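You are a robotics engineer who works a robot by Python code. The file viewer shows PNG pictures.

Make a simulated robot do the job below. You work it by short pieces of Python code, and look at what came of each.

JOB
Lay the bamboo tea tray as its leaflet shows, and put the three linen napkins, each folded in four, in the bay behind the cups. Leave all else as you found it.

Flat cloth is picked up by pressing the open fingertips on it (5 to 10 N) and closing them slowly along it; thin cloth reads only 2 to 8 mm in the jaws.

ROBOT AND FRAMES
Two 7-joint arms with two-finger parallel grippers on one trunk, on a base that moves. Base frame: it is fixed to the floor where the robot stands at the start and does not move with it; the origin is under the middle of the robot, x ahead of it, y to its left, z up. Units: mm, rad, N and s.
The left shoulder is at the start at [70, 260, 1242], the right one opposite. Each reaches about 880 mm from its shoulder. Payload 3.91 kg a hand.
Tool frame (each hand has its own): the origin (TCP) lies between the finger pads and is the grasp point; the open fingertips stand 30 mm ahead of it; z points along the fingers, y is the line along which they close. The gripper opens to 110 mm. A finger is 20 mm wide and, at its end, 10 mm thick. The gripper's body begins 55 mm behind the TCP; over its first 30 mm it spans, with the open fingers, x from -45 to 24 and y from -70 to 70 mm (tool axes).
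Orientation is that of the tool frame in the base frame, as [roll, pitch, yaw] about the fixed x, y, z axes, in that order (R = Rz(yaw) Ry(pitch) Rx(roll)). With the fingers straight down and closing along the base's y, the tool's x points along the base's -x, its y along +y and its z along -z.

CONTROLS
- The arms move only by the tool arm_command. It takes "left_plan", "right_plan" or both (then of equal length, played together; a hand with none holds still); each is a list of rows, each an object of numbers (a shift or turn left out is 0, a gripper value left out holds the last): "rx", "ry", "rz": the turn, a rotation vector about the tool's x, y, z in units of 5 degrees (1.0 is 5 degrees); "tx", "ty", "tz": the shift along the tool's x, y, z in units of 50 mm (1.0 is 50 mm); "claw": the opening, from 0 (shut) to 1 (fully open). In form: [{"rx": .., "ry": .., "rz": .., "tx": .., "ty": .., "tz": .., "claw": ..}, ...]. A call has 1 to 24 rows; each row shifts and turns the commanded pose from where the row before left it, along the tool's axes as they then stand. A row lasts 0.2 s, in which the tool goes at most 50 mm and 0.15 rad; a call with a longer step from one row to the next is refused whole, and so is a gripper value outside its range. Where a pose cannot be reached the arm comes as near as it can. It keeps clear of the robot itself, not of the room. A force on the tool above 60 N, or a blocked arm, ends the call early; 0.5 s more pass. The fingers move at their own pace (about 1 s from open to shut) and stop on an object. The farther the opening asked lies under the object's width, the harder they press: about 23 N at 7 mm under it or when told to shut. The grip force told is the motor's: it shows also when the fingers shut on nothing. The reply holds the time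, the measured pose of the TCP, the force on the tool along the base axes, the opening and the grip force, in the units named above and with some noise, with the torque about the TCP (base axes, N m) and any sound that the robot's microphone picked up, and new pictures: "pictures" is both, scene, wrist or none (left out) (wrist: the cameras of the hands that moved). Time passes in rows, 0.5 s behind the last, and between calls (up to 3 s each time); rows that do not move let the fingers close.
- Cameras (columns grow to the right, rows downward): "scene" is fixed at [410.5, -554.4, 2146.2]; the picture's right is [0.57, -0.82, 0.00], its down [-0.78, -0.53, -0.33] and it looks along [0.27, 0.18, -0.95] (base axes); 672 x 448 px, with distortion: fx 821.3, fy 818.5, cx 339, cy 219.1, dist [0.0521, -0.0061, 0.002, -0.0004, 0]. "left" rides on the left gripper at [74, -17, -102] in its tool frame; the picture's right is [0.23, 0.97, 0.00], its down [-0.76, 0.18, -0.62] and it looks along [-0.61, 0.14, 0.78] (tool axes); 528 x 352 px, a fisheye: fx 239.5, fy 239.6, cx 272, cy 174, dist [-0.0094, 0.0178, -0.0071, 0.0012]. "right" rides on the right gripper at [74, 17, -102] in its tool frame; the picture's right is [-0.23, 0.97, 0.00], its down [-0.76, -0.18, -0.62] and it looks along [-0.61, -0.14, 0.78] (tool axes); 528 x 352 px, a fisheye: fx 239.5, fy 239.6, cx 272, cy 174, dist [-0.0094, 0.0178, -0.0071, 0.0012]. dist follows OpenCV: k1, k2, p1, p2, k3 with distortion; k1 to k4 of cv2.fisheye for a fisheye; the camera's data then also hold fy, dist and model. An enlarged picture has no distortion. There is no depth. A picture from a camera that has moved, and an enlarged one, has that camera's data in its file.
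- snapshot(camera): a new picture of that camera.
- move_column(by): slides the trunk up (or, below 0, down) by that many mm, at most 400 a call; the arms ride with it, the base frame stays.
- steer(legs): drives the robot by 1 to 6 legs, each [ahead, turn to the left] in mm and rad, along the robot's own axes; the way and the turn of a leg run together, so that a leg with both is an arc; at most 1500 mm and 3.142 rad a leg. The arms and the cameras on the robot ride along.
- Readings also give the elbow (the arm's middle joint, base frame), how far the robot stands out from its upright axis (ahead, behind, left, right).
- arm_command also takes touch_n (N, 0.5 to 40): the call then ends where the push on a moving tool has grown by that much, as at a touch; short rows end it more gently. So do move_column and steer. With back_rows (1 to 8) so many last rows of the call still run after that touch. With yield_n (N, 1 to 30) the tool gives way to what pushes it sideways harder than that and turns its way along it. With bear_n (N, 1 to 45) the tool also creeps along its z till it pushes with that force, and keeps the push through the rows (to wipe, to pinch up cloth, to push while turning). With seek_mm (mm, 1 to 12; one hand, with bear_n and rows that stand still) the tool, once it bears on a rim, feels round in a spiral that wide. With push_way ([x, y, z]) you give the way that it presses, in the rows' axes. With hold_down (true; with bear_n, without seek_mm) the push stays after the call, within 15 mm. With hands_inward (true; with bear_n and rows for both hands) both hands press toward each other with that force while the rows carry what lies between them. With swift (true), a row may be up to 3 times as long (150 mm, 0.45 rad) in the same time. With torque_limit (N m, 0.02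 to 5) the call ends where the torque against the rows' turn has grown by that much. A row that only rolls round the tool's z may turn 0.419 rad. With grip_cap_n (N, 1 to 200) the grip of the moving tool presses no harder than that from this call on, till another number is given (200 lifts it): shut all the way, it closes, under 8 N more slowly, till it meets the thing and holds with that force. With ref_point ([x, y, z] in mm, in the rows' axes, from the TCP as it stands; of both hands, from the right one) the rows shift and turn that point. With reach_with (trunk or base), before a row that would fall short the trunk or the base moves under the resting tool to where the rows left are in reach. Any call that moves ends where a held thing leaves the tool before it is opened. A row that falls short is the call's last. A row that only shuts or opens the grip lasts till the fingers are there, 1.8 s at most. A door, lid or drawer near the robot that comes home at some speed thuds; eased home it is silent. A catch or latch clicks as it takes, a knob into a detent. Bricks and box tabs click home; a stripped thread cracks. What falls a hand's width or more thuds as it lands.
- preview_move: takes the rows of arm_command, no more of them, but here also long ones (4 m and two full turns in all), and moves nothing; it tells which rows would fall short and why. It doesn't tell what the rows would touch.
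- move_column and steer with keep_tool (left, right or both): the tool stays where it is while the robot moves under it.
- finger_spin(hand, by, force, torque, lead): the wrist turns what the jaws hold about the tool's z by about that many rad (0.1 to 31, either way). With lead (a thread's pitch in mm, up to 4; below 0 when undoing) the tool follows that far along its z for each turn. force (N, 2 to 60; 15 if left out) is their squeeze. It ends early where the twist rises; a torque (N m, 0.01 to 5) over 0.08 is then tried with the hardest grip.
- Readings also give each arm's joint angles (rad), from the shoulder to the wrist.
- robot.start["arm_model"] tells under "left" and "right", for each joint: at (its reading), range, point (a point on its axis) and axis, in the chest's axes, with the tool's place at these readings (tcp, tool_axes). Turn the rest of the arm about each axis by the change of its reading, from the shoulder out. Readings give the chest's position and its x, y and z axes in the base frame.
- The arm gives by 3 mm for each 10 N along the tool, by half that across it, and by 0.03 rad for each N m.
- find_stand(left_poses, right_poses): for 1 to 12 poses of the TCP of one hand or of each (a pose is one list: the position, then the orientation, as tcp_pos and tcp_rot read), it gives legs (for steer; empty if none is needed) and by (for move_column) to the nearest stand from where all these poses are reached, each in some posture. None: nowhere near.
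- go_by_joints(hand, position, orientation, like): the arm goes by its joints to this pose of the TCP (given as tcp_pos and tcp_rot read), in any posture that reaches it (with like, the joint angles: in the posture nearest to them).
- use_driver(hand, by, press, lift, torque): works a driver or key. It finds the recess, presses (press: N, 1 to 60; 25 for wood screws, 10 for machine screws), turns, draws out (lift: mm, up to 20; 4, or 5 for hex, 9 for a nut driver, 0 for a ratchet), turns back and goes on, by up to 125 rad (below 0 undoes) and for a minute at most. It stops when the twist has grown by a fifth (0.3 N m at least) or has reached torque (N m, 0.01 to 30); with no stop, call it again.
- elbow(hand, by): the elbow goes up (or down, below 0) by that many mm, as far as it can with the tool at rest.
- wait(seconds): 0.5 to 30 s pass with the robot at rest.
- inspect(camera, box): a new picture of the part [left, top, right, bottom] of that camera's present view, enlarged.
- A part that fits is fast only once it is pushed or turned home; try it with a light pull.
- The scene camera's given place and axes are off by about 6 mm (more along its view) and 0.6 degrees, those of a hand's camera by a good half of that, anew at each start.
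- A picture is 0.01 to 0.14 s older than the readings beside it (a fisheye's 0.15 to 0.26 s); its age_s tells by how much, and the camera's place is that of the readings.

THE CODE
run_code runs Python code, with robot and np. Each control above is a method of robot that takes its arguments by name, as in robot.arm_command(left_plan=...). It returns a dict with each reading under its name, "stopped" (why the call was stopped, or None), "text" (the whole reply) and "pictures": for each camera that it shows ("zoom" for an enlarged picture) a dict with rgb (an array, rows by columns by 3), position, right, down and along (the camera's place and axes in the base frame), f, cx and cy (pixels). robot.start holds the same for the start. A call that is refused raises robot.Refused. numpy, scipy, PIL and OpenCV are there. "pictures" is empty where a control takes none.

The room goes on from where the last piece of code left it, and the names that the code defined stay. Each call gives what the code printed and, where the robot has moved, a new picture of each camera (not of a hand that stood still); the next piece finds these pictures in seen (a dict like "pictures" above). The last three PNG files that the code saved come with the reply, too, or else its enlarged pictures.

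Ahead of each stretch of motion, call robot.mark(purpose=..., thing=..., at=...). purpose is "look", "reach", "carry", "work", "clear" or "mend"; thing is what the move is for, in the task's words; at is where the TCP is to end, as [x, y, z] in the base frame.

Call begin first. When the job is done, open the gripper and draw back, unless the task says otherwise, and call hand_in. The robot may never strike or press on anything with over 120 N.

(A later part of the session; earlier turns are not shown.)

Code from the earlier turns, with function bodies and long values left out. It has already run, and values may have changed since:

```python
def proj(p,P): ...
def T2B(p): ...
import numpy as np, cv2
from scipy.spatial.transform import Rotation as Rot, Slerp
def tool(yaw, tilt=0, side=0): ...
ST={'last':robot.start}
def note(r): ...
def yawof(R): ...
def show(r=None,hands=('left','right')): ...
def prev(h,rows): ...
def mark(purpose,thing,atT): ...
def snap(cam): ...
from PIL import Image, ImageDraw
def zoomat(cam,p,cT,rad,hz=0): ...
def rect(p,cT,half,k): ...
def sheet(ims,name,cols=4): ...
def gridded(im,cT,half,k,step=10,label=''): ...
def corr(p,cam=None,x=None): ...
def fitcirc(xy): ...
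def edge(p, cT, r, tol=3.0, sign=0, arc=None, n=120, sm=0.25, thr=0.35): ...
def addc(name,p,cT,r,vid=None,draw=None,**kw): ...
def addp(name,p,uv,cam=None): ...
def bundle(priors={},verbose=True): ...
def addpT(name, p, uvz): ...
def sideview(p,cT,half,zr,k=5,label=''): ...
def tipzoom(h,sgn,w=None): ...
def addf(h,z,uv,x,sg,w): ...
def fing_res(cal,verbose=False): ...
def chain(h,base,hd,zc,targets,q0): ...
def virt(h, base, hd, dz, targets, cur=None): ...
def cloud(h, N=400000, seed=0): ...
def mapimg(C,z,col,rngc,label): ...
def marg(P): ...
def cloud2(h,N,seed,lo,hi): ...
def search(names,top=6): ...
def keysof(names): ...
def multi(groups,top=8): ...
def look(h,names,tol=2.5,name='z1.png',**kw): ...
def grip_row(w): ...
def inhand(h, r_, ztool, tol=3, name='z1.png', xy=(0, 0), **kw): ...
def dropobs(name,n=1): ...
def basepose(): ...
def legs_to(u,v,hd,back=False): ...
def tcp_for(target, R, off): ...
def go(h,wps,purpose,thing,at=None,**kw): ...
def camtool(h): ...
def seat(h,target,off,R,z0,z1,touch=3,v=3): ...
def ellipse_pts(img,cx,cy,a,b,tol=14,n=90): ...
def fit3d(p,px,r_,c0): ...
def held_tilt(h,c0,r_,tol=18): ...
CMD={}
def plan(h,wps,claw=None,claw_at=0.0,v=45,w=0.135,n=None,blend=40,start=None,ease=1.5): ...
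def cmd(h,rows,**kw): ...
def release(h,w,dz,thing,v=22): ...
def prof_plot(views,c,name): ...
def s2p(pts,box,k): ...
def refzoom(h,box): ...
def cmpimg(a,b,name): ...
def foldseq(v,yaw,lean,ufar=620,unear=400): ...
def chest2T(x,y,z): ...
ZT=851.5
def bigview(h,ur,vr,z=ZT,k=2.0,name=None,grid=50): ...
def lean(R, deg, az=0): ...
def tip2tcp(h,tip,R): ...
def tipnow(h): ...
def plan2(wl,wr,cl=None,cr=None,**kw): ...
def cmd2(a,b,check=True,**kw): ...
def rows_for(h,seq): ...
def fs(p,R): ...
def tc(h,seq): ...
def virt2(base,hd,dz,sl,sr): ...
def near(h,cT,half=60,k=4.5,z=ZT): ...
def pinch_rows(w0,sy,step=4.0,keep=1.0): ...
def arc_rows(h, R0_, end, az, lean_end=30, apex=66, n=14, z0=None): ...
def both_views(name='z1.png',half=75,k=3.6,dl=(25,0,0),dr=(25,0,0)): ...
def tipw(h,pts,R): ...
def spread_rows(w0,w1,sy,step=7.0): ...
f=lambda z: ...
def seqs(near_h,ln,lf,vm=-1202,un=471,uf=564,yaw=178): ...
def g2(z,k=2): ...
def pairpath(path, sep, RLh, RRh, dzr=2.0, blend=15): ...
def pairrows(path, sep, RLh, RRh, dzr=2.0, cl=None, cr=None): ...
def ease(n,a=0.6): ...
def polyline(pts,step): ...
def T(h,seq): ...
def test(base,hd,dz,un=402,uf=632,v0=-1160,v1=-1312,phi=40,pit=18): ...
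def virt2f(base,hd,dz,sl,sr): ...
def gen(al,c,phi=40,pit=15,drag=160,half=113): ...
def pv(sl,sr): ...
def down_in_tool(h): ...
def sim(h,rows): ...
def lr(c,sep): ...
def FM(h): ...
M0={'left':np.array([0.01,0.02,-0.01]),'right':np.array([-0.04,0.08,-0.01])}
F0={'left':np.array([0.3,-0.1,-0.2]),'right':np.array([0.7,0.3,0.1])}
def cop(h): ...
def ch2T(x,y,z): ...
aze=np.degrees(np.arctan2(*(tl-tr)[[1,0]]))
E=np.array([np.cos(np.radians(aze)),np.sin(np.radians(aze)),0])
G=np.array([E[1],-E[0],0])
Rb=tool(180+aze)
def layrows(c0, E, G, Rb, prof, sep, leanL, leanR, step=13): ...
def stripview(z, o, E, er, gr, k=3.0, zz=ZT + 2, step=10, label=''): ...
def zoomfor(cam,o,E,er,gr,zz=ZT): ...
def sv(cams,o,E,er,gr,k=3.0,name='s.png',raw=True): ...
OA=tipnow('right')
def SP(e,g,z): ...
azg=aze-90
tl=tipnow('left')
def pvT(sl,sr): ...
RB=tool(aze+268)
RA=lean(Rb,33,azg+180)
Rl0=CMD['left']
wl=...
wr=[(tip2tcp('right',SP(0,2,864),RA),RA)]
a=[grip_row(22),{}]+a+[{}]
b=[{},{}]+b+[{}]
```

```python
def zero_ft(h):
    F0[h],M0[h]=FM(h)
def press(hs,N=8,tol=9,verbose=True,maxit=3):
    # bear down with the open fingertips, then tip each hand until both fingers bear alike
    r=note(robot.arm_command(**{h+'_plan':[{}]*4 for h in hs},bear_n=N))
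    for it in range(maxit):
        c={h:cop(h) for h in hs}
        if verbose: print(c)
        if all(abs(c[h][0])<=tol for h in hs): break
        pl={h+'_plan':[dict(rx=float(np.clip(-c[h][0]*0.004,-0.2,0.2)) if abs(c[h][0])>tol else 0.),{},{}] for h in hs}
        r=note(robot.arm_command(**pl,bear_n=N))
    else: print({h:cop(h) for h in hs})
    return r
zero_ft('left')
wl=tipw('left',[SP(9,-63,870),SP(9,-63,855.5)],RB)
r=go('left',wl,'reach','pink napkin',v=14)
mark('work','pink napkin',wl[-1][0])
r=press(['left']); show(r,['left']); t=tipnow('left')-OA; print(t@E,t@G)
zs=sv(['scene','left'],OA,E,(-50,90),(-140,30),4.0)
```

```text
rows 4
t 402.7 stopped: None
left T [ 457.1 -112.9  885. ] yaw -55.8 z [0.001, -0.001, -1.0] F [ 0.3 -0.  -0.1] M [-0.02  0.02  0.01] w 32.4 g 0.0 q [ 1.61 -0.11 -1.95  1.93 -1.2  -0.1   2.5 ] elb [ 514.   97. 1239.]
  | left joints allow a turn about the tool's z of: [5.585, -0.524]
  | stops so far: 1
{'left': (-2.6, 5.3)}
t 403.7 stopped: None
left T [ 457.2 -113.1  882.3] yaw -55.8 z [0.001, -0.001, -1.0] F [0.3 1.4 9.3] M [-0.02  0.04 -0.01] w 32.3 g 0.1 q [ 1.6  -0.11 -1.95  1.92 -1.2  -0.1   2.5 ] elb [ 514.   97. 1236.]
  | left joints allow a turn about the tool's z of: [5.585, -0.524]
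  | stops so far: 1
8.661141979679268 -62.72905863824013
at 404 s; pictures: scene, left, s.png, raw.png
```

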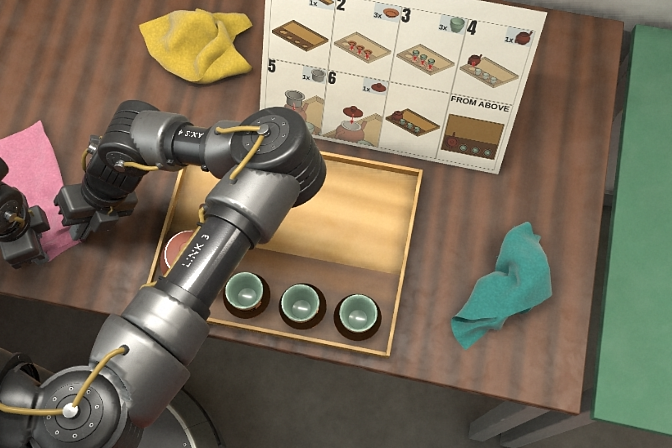

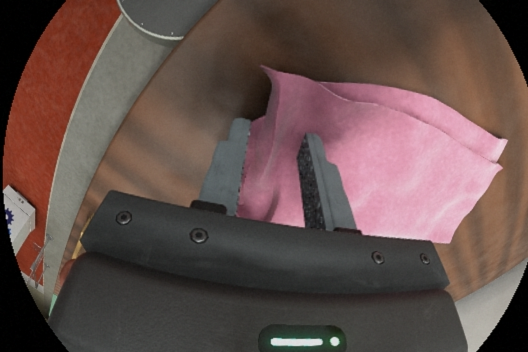

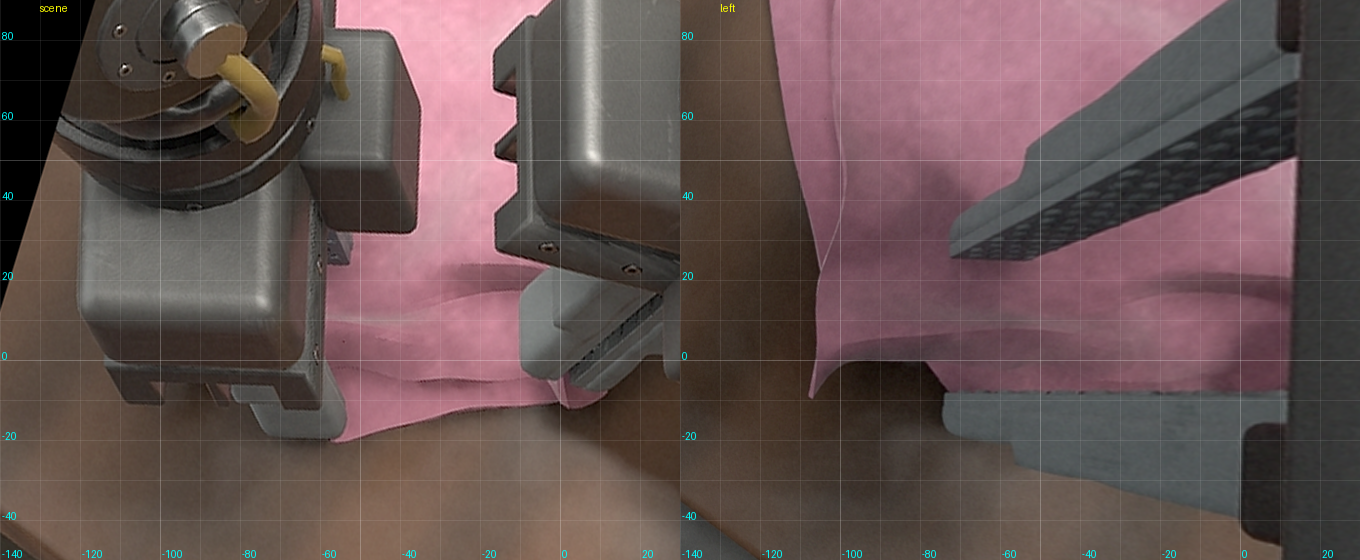

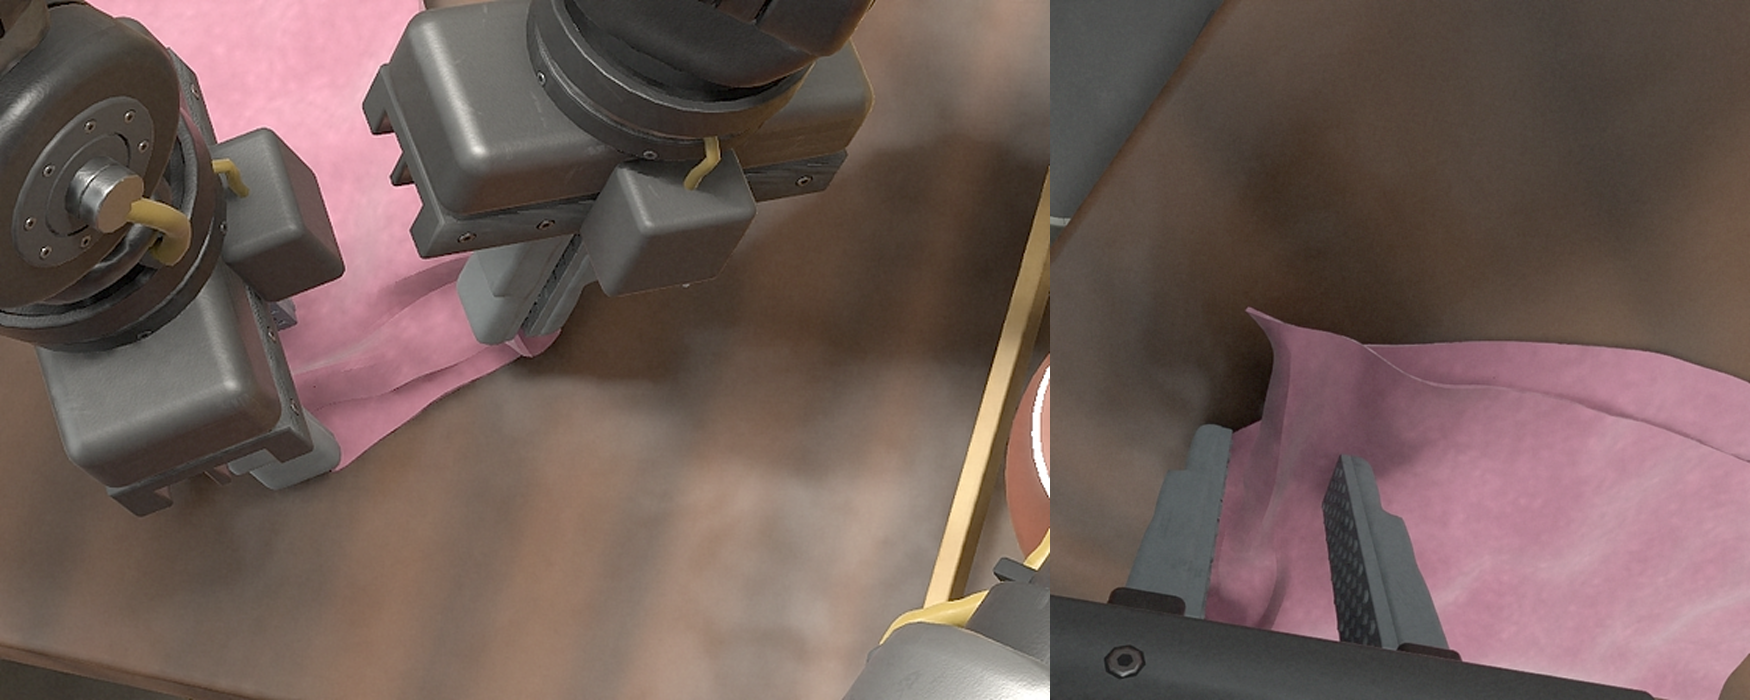

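```python
r=cmd('left',pinch_rows(32,+1),bear_n=8); show(r); t=tipnow('left')-OA; print(t@E,t@G)
zs=sv(['scene','left','right'],OA,E,(-50,90),(-140,30),3.4)
```

```text
t 405.7 stopped: None
left T [ 468.5 -106.1  882.4] yaw -55.5 z [-0.005, 0.0, -1.0] F [-1.7 -1.7  8. ] M [-0.03  0.07 -0.01] w 7.8 g 16.4 q [ 1.6  -0.09 -1.95  1.89 -1.19 -0.09  2.45] elb [ 513.  106. 1237.]
right T [ 498.7 -185.2  888.3] yaw -143.4 z [-0.323, 0.442, -0.837] F [0.4 0.  0.6] M [0.01 0.03 0.  ] w 2.3 g 2.4 q [ 1.5   0.53 -1.95  1.96 -0.77  0.17 -0.7 ] elb [ 547. -519. 1202.]
  | left joints allow a turn about the tool's z of: [5.585, -0.524]
  | stops so far: 1
21.792047290253688 -61.82558144943371
at 406 s; pictures: scene, left, s.png
```

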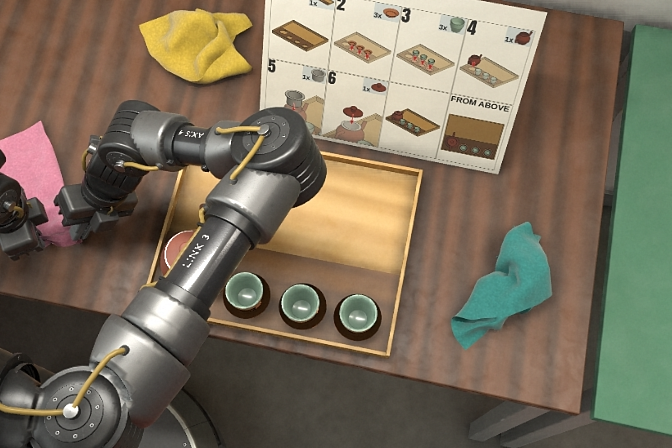

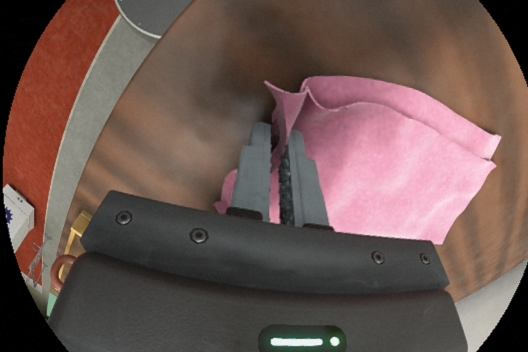

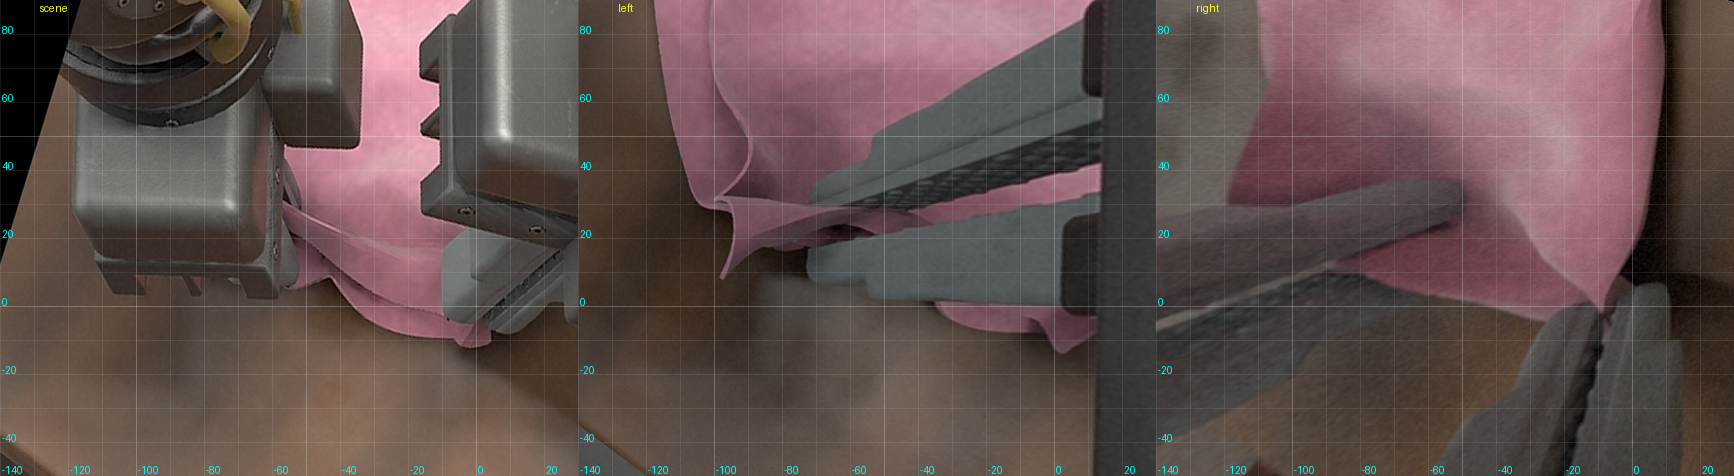

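```python
def foldrows(spec,t0,t1,n,pit):
    # spec[h]=(start tip, end tip, apex height, start orientation); share t of a half ellipse
    out=[]; ts=t0+(t1-t0)*ease(n,0.35)
    for h in ('left','right'):
        s0,s1,apex,R_=spec[h]; seq=[]
        for x in ts:
            a_=np.pi*x; p=s0+(s1-s0)*(1-np.cos(a_))/2; base=s0[2]+(s1[2]-s0[2])*x
            p[2]=base+(ZT+apex-(s0[2]+s1[2])/2)*np.sin(a_); seq.append((p,lean(R_,pit*x,spec['az']+180)))
        out.append(rows_for(h,seq)); ST['plannedR',h]=seq[-1][1]
    return out
spec={'az':aze,'left':(tipnow('left')+[0,0,2],SP(192,-60,865),64,RB),'right':(tipnow('right'),SP(210,5,866),80,RA)}
a,b=foldrows(spec,0,1,18,17); print(robot.preview_move(left_plan=a,right_plan=b)['text'],np.linalg.norm(sim('left',a)-sim('right',b),axis=1).round())
a,b=foldrows(spec,0,0.36,8,17)
mark('work','pink napkin',tip2tcp('left',spec['left'][1],RB))
r=cmd2(a+[{}],b+[{}])
zs=sv(['scene','left','right'],OA,E,(-20,240),(-150,50),2.8)
```

```text
every row is in reach [68. 68. 68. 68. 68. 67. 67. 67. 66. 66. 66. 67. 67. 67. 67. 67. 67. 67.]
t 407.7 stopped: None
left T [511.4 -73.5 936.2] yaw -56.1 z [-0.08, -0.062, -0.995] F [ 0.3 -0.1 -0.4] M [-0.01  0.01 -0.02] w 7.6 g 15.4 q [ 1.69  0.07 -1.87  1.86 -1.19  0.11  2.26] elb [ 511.  166. 1274.]
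right T [ 550.8 -148.   949.5] yaw -147.9 z [-0.391, 0.384, -0.837] F [0.  0.1 0.5] M [-0.01 -0.01  0.  ] w 2.3 g 2.7 q [ 1.64  0.39 -1.91  1.74 -0.87  0.46 -0.62] elb [ 563. -466. 1252.]
  | left joints allow a turn about the tool's z of: [5.411, -0.698]
  | right joints allow a turn about the tool's z of: [3.665, -2.618]
  | stops so far: 1
at 408 s; pictures: scene, right, left, s.png
```

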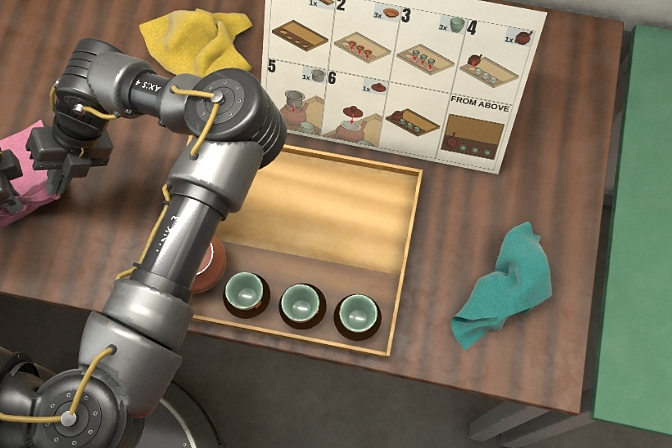

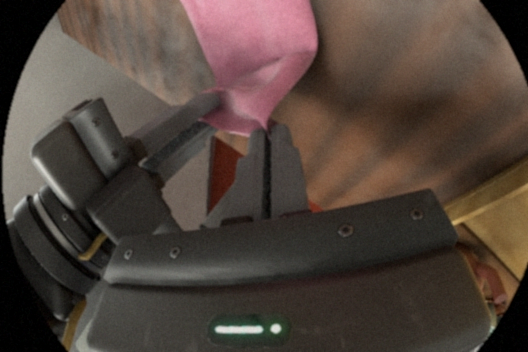

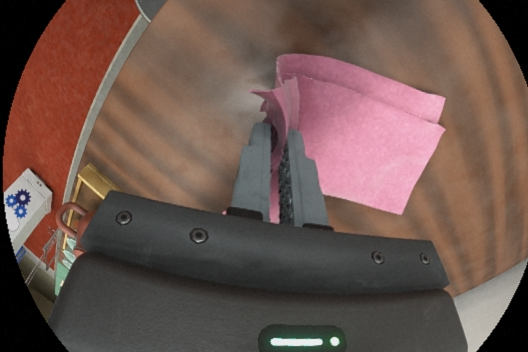

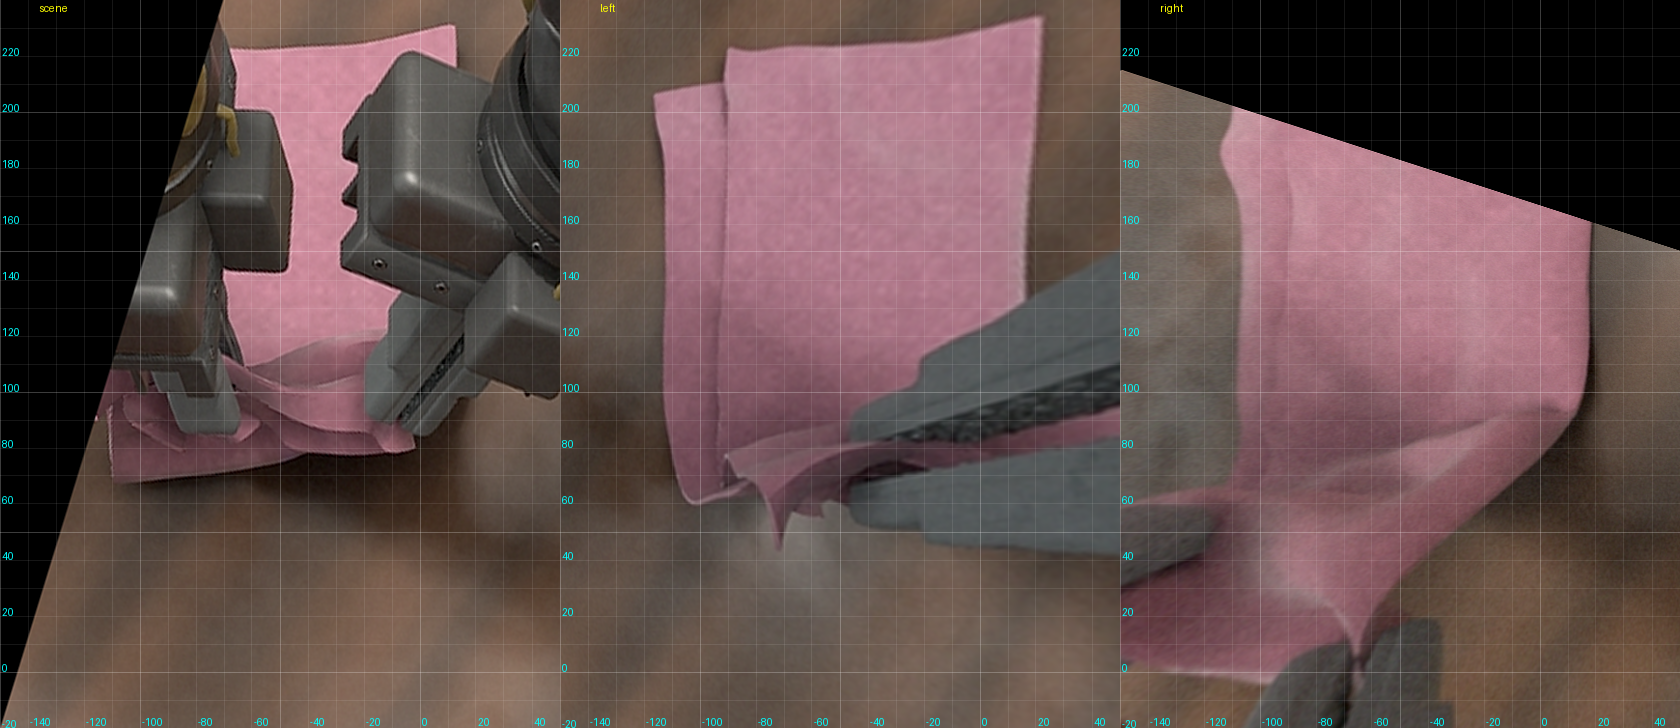

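```python
a,b=foldrows(spec,0.36,0.92,12,17)
r=cmd2(a+[{}],b+[{}])
for h in ('left','right'): t=tipnow(h)-OA; print(h,t@E,t@G,tipnow(h)[2])
zs=sv(['scene','left','right'],OA,E,(60,260),(-150,50),2.8)
```

```text
t 410.6 stopped: None
left T [611.3  -4.3 905.6] yaw -55.6 z [-0.218, -0.155, -0.964] F [ 1.8 -0.7 -0.9] M [-0.04 -0.02  0.02] w 7.7 g 14.7 q [ 1.63  0.15 -1.99  1.36 -1.13  0.41  1.73] elb [ 507.  198. 1249.]
right T [673.2 -61.2 904.9] yaw -154.0 z [-0.505, 0.306, -0.807] F [-1.9  0.7  1.5] M [ 0.01 -0.02  0.  ] w 2.4 g 3.1 q [ 1.52 -0.24 -2.46  0.53 -0.76  1.31 -0.8 ] elb [ 538. -242. 1197.]
  | left joints allow a turn about the tool's z of: [5.061, -1.396]
  | right joints allow a turn about the tool's z of: [3.84, -2.618]
  | stops so far: 1
left 189.1841329575249 -59.41452586900404 876.8419819207379
right 206.68670144372788 5.243375456088163 881.6863614668632
at 411 s; pictures: scene, right, left, s.png
```

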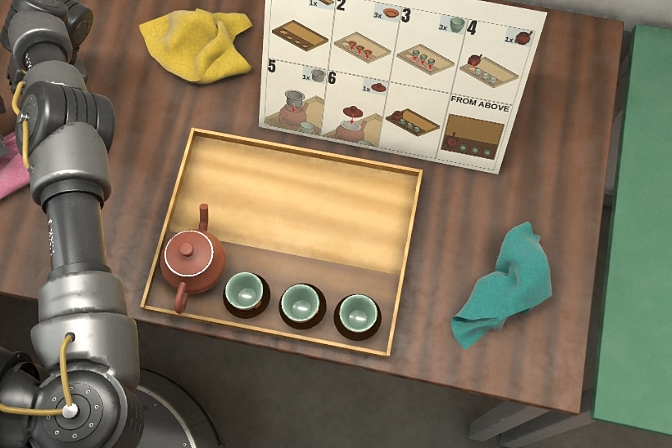

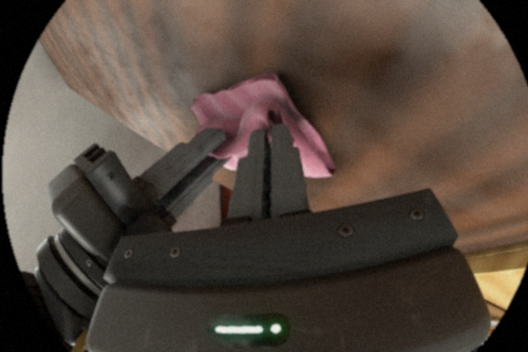

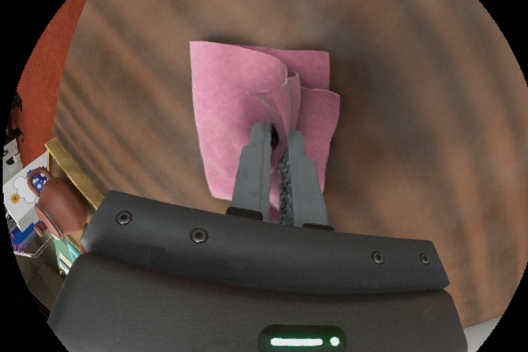

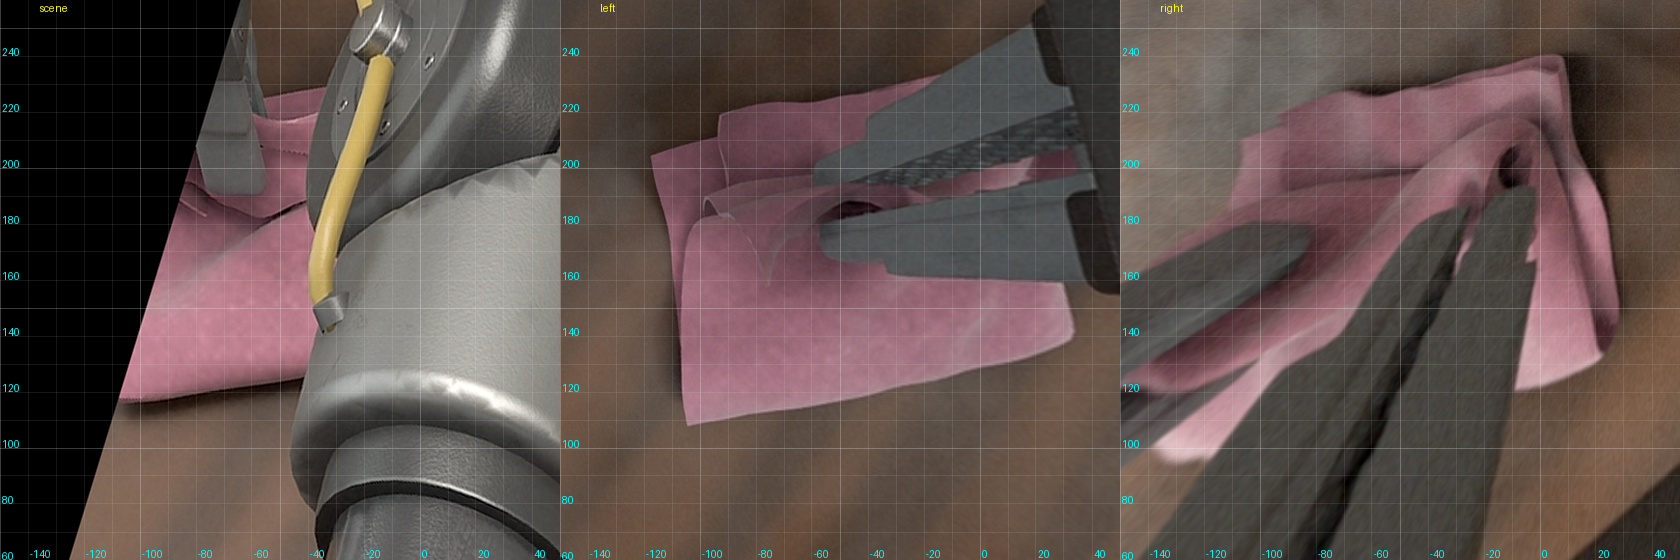

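```python
def pathrows(pl,pr,step=14):
    # pl,pr: lists of (tip, orientation) of equal length, played together with even steps
    P=np.array([np.r_[a[0],b[0]] for a,b in zip(pl,pr)]); d=np.r_[0,np.cumsum(np.maximum(np.linalg.norm(np.diff(P[:,:3],axis=0),axis=1),np.linalg.norm(np.diff(P[:,3:],axis=0),axis=1)))]
    n=int(np.ceil(d[-1]/step)); s=ease(n,0.3)*d[-1]; out=[]
    for h,w,k in (('left',pl,0),('right',pr,3)):
        X=np.array([np.interp(s,d,P[:,k+j]) for j in range(3)]).T; RR=Slerp(d,Rot.from_matrix([x[1] for x in w]))(np.clip(s,0,d[-1])).as_matrix()
        out.append(rows_for(h,list(zip(X,RR)))); ST['plannedR',h]=RR[-1]
    return out
pit=lambda R_,d:lean(R_,d,aze+180)
pl=[(tipnow('left'),CMD['left']),(SP(150,-58,908),pit(RB,10)),(SP(104,-57,934),pit(RB,4)),(SP(102,-57,927),pit(RB,4)),(SP(140,-57,900),pit(RB,12)),(SP(180,-57,868),pit(RB,17))]
pr=[(tipnow('right'),CMD['right']),(SP(164,5,921),pit(RA,10)),(SP(110,4,952),pit(RA,4)),(SP(108,4,945),pit(RA,4)),(SP(155,4,910),pit(RA,12)),(SP(203,4,869),pit(RA,17))]
a,b=pathrows(pl,pr,12); print(len(a),np.linalg.norm(sim('left',a)-sim('right',b),axis=1).round())
mark('mend','pink napkin',tip2tcp('left',*pl[-1]))
r=cmd2(a+[{}],b+[{}])
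zs=sv(['scene','left','right'],OA,E,(60,260),(-150,50),2.8)
```

```text
21 [67. 67. 66. 66. 66. 66. 65. 65. 64. 64. 64. 64. 63. 63. 64. 64. 64. 64. 65. 65. 65.]
t 415.5 stopped: None
left T [605.2 -11.4 897. ] yaw -56.0 z [-0.232, -0.178, -0.956] F [ 2.4 -0.4 -0.9] M [-0.04 -0.02  0.02] w 7.7 g 15.1 q [ 1.61  0.15 -1.98  1.36 -1.12  0.41  1.73] elb [ 507.  198. 1239.]
right T [669.3 -61.6 891.9] yaw -154.3 z [-0.524, 0.293, -0.8] F [-2.4  0.4  1.2] M [0.04 0.06 0.02] w 1.8 g 23.3 q [ 1.47 -0.28 -2.52  0.44 -0.74  1.38 -0.8 ] elb [ 531. -232. 1177.]
  | left joints allow a turn about the tool's z of: [5.061, -1.396]
  | right joints allow a turn about the tool's z of: [3.84, -2.618]
  | stops so far: 1
at 416 s; pictures: scene, right, left, s.png
```

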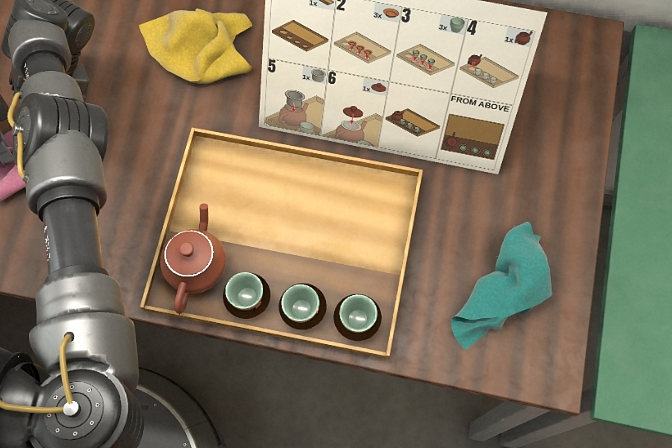

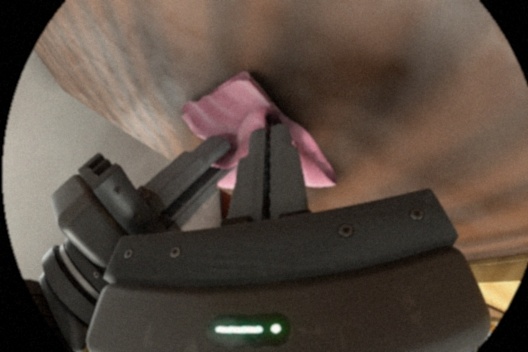

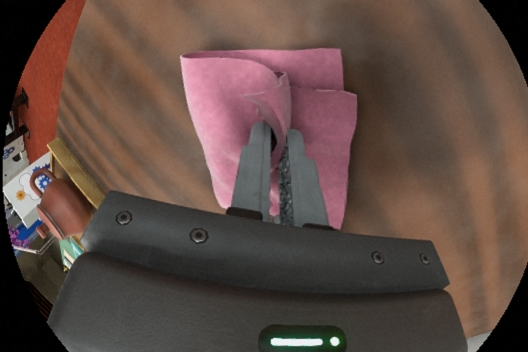

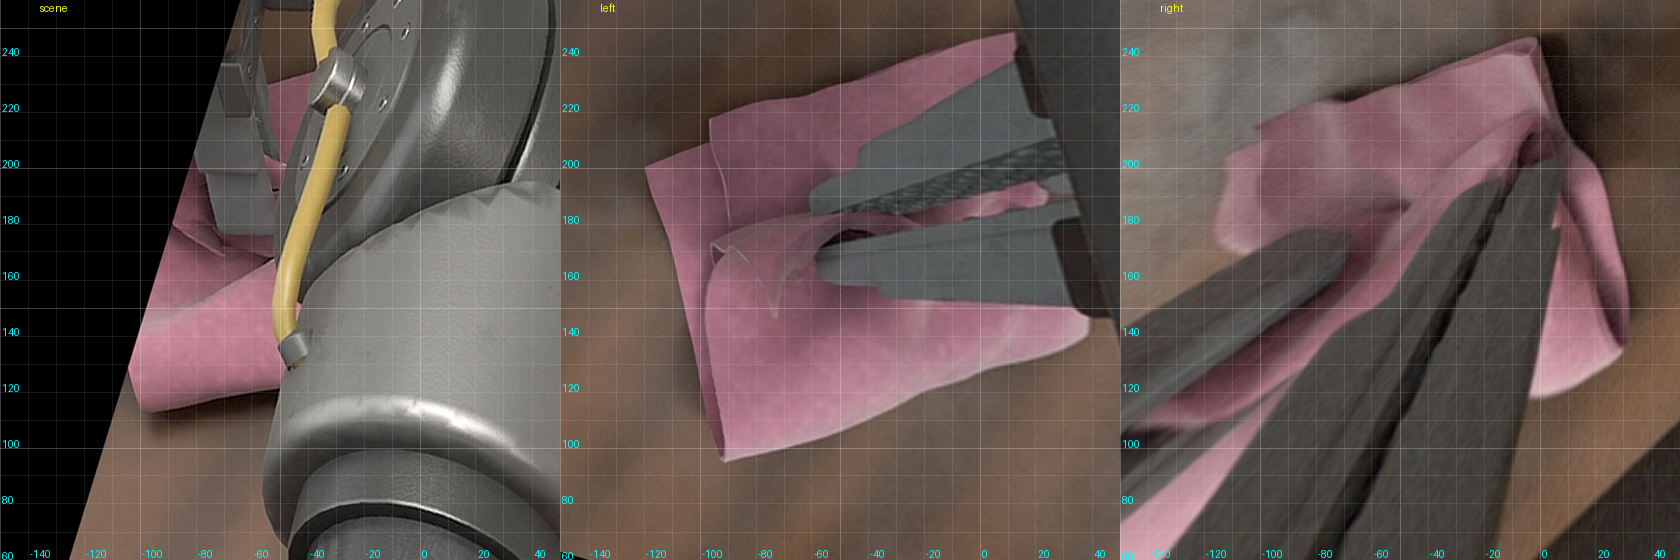

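```python
RB2=lean(RB,-4,aze+180)
wl=[(tip2tcp('left',SP(190,-60,866),pit(RB,6)),pit(RB,6),5),(tip2tcp('left',SP(212,-64,863),RB2),RB2,8),(tip2tcp('left',SP(240,-70,864),RB2),RB2,10),(tip2tcp('left',SP(225,-85,935),RB),RB)]
RA2=lean(Rb,25,azg+180)
wr=[(tip2tcp('right',SP(212,22,895),CMD['right']),CMD['right'],12),(tip2tcp('right',SP(150,70,950),RA2),RA2)]
a,b=plan2(wl,wr,v=14)
a=[grip_row(22),{}]+a+[{}]; b=[grip_row(20),{}]+b+[{}]
print(len(a))
mark('clear','pink napkin',wl[-1][0])
r=cmd2(a,b)
zs=sv(['scene','left','right'],OA,E,(60,280),(-150,60),2.7)
Image.fromarray(g2(zs[1],1.7)).save('a.png')
```

```text
15
t 419.1 stopped: None
left T [618.6  34.  964.8] yaw -55.7 z [0.0, 0.0, -1.0] F [ 0.3 -0.1 -0.6] M [0.01 0.03 0.  ] w 21.7 g 0.0 q [ 1.8   0.22 -2.    1.62 -1.19  0.21  1.88] elb [ 496.  221. 1310.]
right T [ 658.7 -148.4  976.2] yaw -143.9 z [-0.253, 0.342, -0.905] F [ 0.2 -0.3  0.5] M [ 0.01  0.01 -0.02] w 19.8 g 0.1 q [ 1.72  0.27 -1.94  1.38 -0.99  0.56 -0.87] elb [ 568. -422. 1281.]
  | left joints allow a turn about the tool's z of: [5.061, -1.222]
  | right joints allow a turn about the tool's z of: [4.014, -2.443]
  | stops so far: 1
at 419 s; pictures: scene, right, left, s.png, a.png
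```

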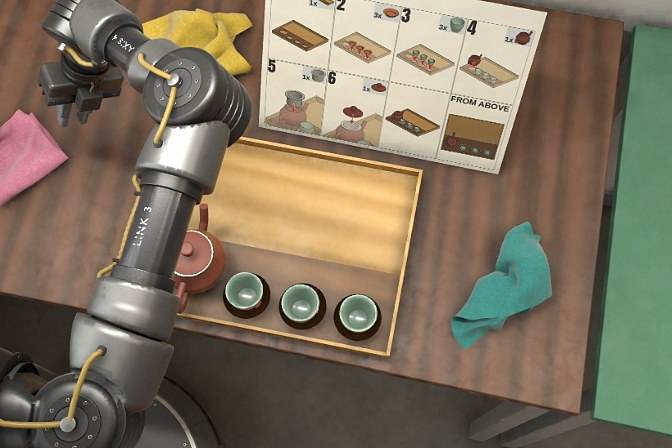

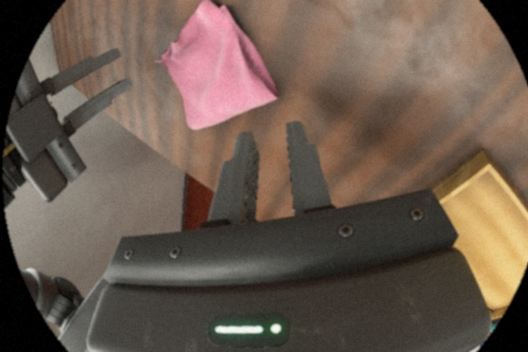

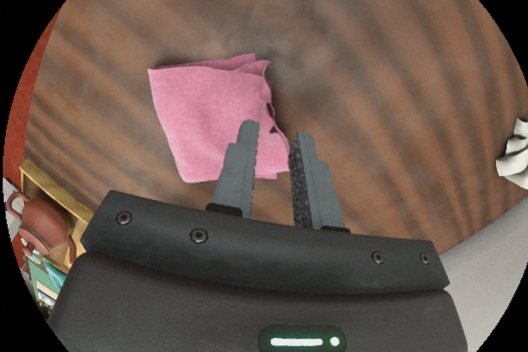

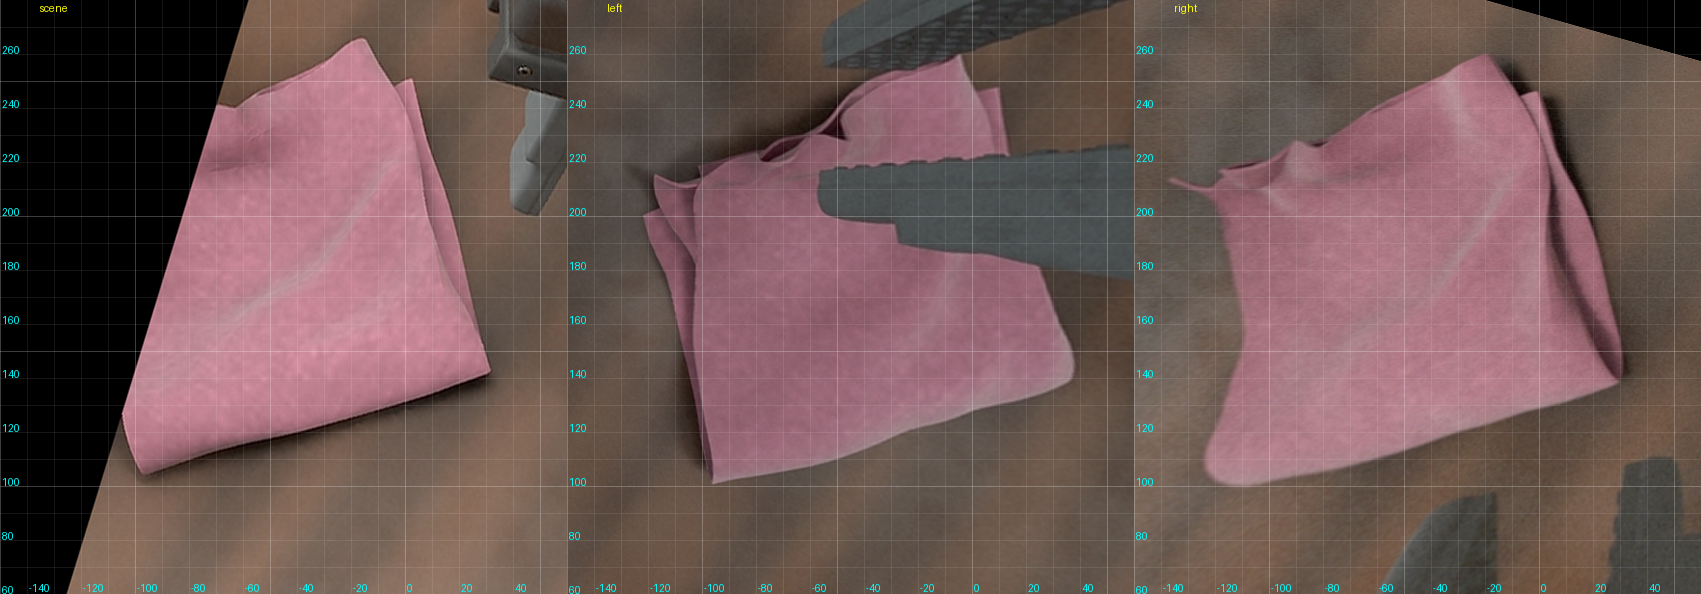

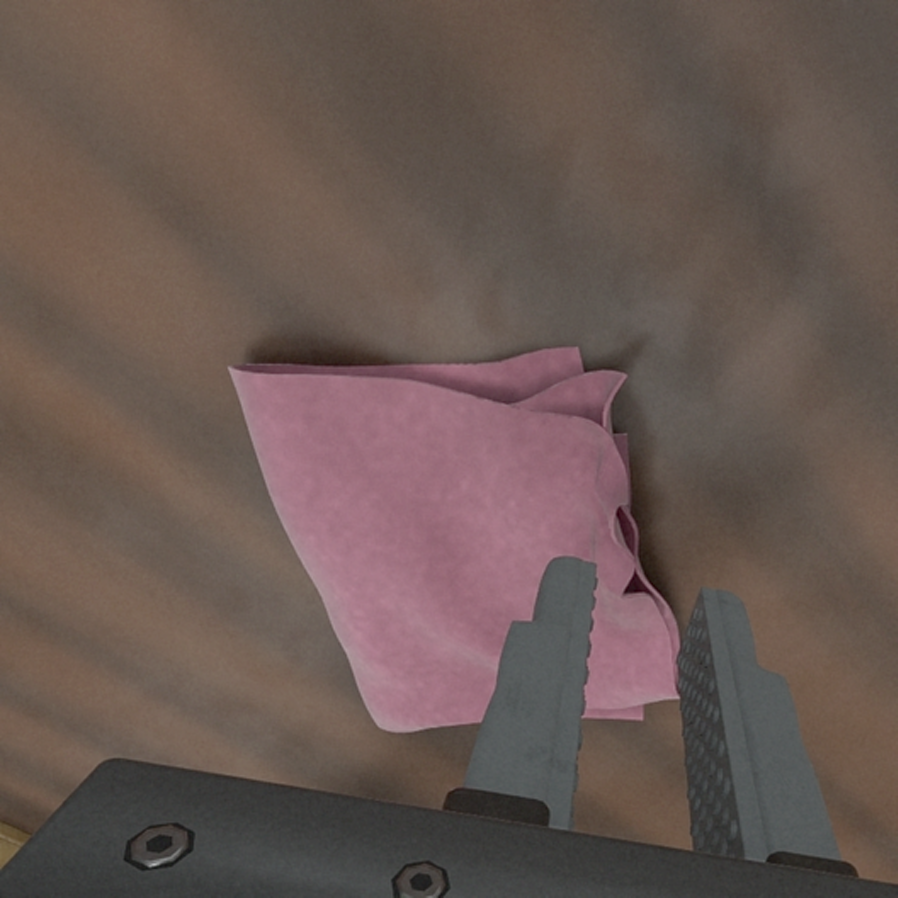

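```python
azp=aze+16.5; EP=np.array([np.cos(np.radians(azp)),np.sin(np.radians(azp)),0]); GP=np.array([EP[1],-EP[0],0])
OP=SP(119,-33,0); print(OP,azp)
def PP(e,g,z): return np.r_[(OP+e*EP+g*GP)[:2],z]
RG=tool(azp+90); RG=lean(RG,3.5,azp)
wr=tipw('right',[PP(9,25,915),PP(10,0,885)],RG)
wl=tipw('left',[(500,150,1000)],tool(275))
a,b=plan2(wl,wr,cr=30,v=30)
# preview of the slide
RD=lean(tool(180),30,90)
sr=[(PP(10,0,885),RG),(PP(22,0,854),RG),((600,-160,875),lean(tool(165),25,75)),((632,-300,895),RD),((630,-450,875),RD),((628,-682,870),RD)]
print(pvT([((500,150,1000),tool(275))]*6,sr))
mark('reach','pink napkin',wr[-1][0])
r=cmd2(a+[{}],b+[{}])
zs=sv(['scene','right'],OP,EP,(-40,160),(-100,100),3.6)
```

```text
[564.78 -72.25   0.  ] 52.777339516160396
OK
t 422.5 stopped: None
left T [ 499.1  150.9 1029.9] yaw -84.7 z [-0.001, -0.009, -1.0] F [ 0.2  0.  -0.3] M [-0.    0.02 -0.01] w 21.7 g 0.0 q [ 2.03  0.64 -2.    2.21 -1.23  0.21  1.51] elb [ 405.  360. 1364.]
right T [569.5 -66.6 914.1] yaw 143.0 z [0.04, 0.05, -0.998] F [-0.2  0.1  0.2] M [-0.   -0.03 -0.02] w 29.8 g 0.0 q [ 1.66 -0.05 -1.92  1.6  -1.18  0.03  0.84] elb [ 560. -301. 1259.]
  | left joints allow a turn about the tool's z of: [4.538, -1.396]
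  | right joints allow a turn about the tool's z of: [2.269, -4.189]
  | stops so far: 1
at 422 s; pictures: scene, right, left, s.png, raw.png
```

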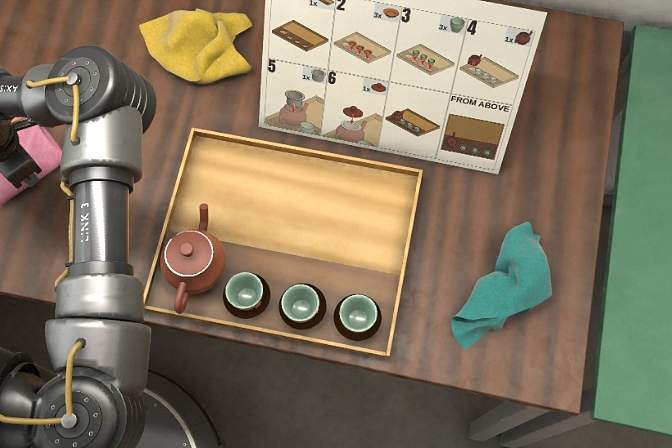

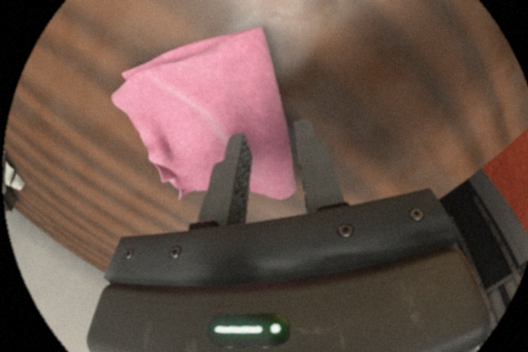

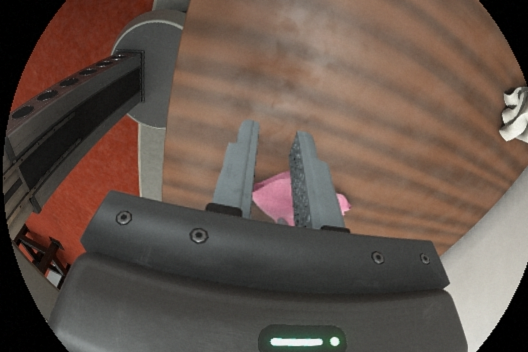

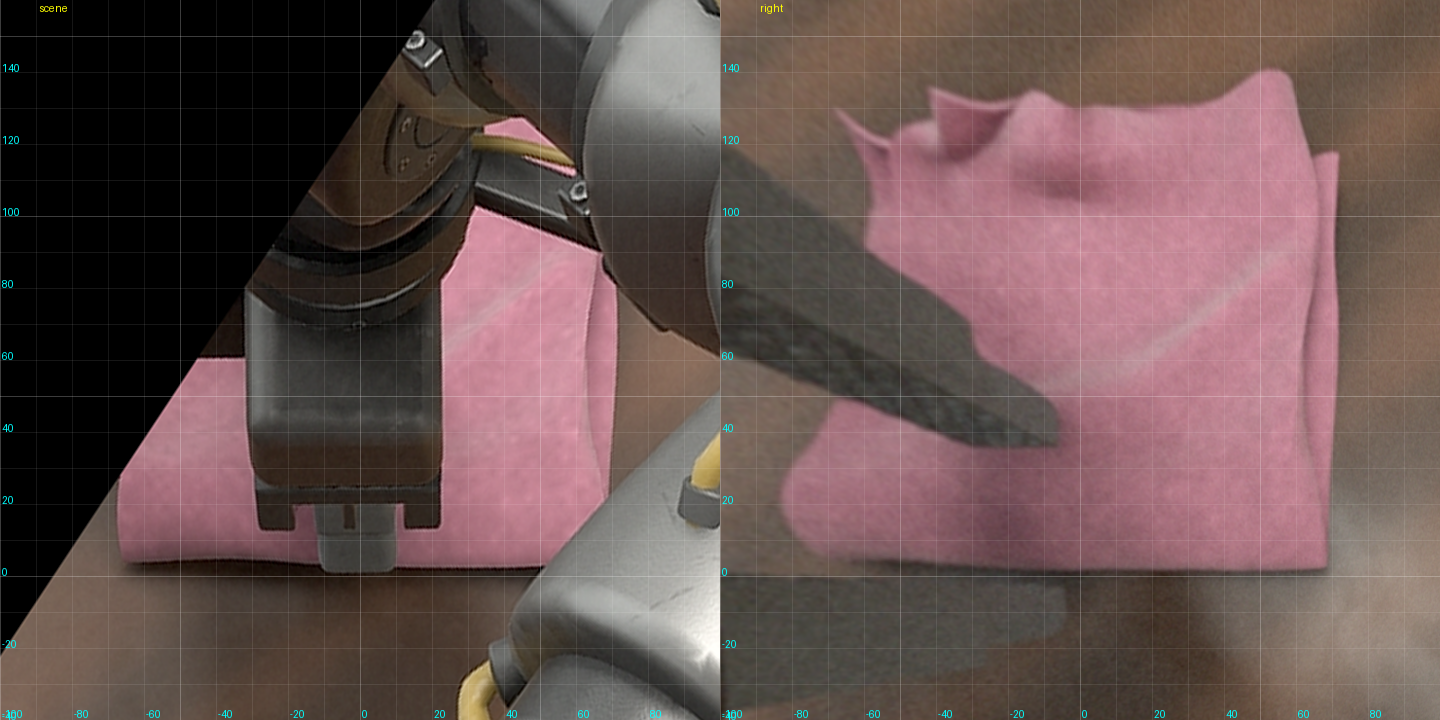

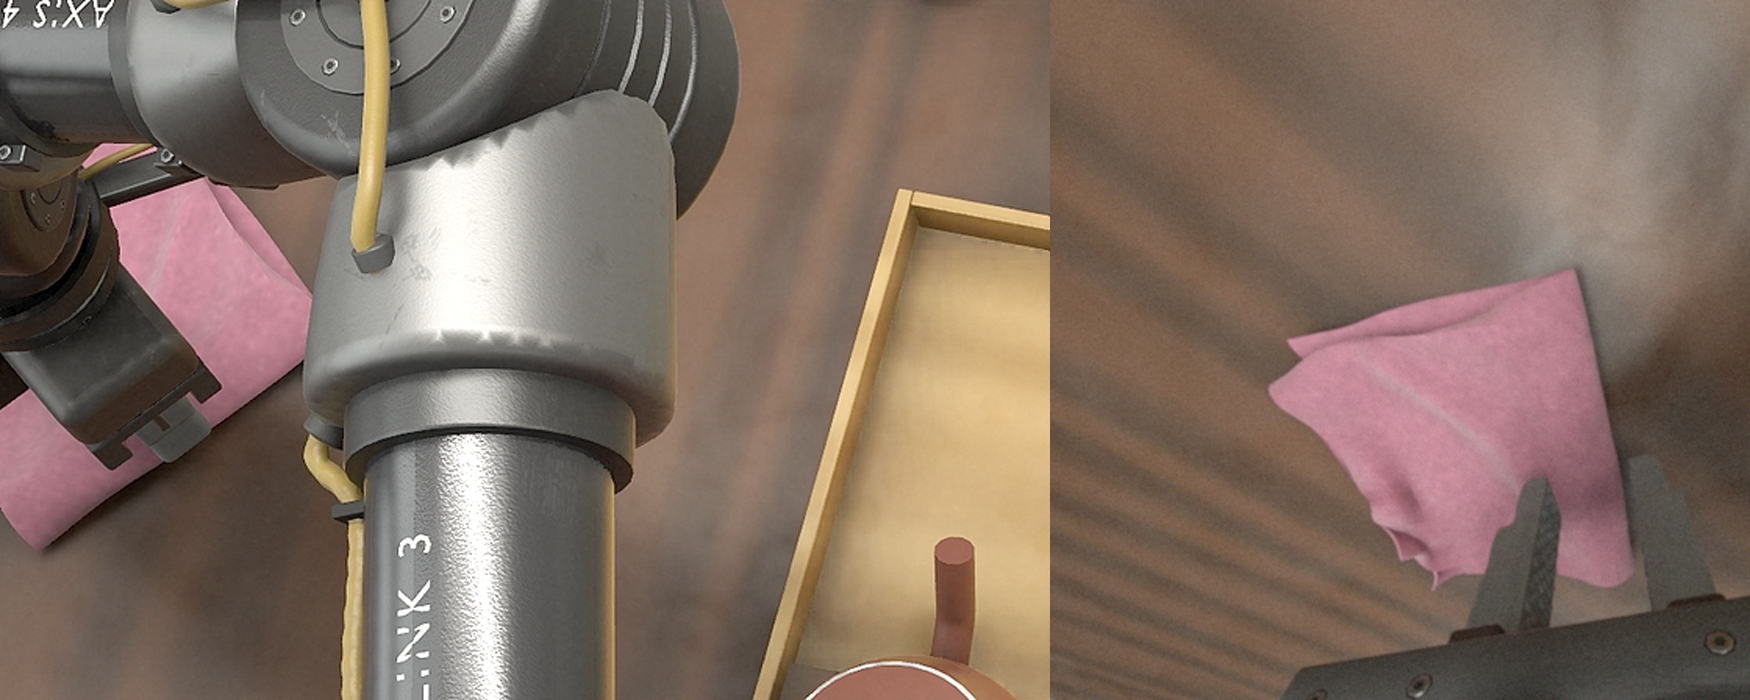

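```python
zero_ft('right')
wr=tipw('right',[PP(11,3,870),PP(11,3,856.5)],RG)
r=go('right',wr,'reach','pink napkin',v=14)
mark('work','pink napkin',wr[-1][0])
r=press(['right'],N=6); show(r,['right'])
zs0=zoomfor('right',OP,EP,(-40,160),(-100,100))
r=cmd('right',pinch_rows(30,-1),bear_n=6); show(r,['right']); t=tipnow('right')-OP; print(t@EP,t@GP)
zs=sv(['scene','right'],OP,EP,(-40,160),(-100,100),3.6)
Image.fromarray(np.hstack([g2(zs0,1.5),g2(zs[1],1.5)])).save('a.png')
```

```text
rows 4
t 423.7 stopped: None
right T [572.7 -67.5 885.2] yaw 143.0 z [0.041, 0.05, -0.998] F [ 0.1 -0.2 -0.1] M [ 0.03  0.03 -0.01] w 29.8 g 0.1 q [ 1.61 -0.06 -1.95  1.56 -1.14 -0.    0.8 ] elb [ 560. -299. 1238.]
  | right joints allow a turn about the tool's z of: [2.269, -4.014]
  | stops so far: 1
{'right': (-3.8, 1.7)}
t 424.8 stopped: None
right T [572.9 -67.2 881.2] yaw 143.0 z [0.036, 0.051, -0.998] F [-0.6 -0.8  7.2] M [ 0.01 -0.    0.  ] w 29.6 g 0.0 q [ 1.6  -0.06 -1.96  1.54 -1.14 -0.    0.79] elb [ 561. -298. 1234.]
  | right joints allow a turn about the tool's z of: [2.269, -4.014]
  | stops so far: 1
t 431.5 stopped: None
right T [580.5 -56.8 882.4] yaw 143.1 z [0.04, 0.05, -0.998] F [ 0. -1.  6.] M [ 0.01  0.03 -0.01] w 6.7 g 9.1 q [ 1.6  -0.09 -1.96  1.48 -1.14  0.02  0.76] elb [ 557. -288. 1234.]
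  | right joints allow a turn about the tool's z of: [2.269, -4.014]
  | stops so far: 1
24.41981893859633 2.78674064274683
at 432 s; pictures: scene, right, s.png, raw.png, a.png
```

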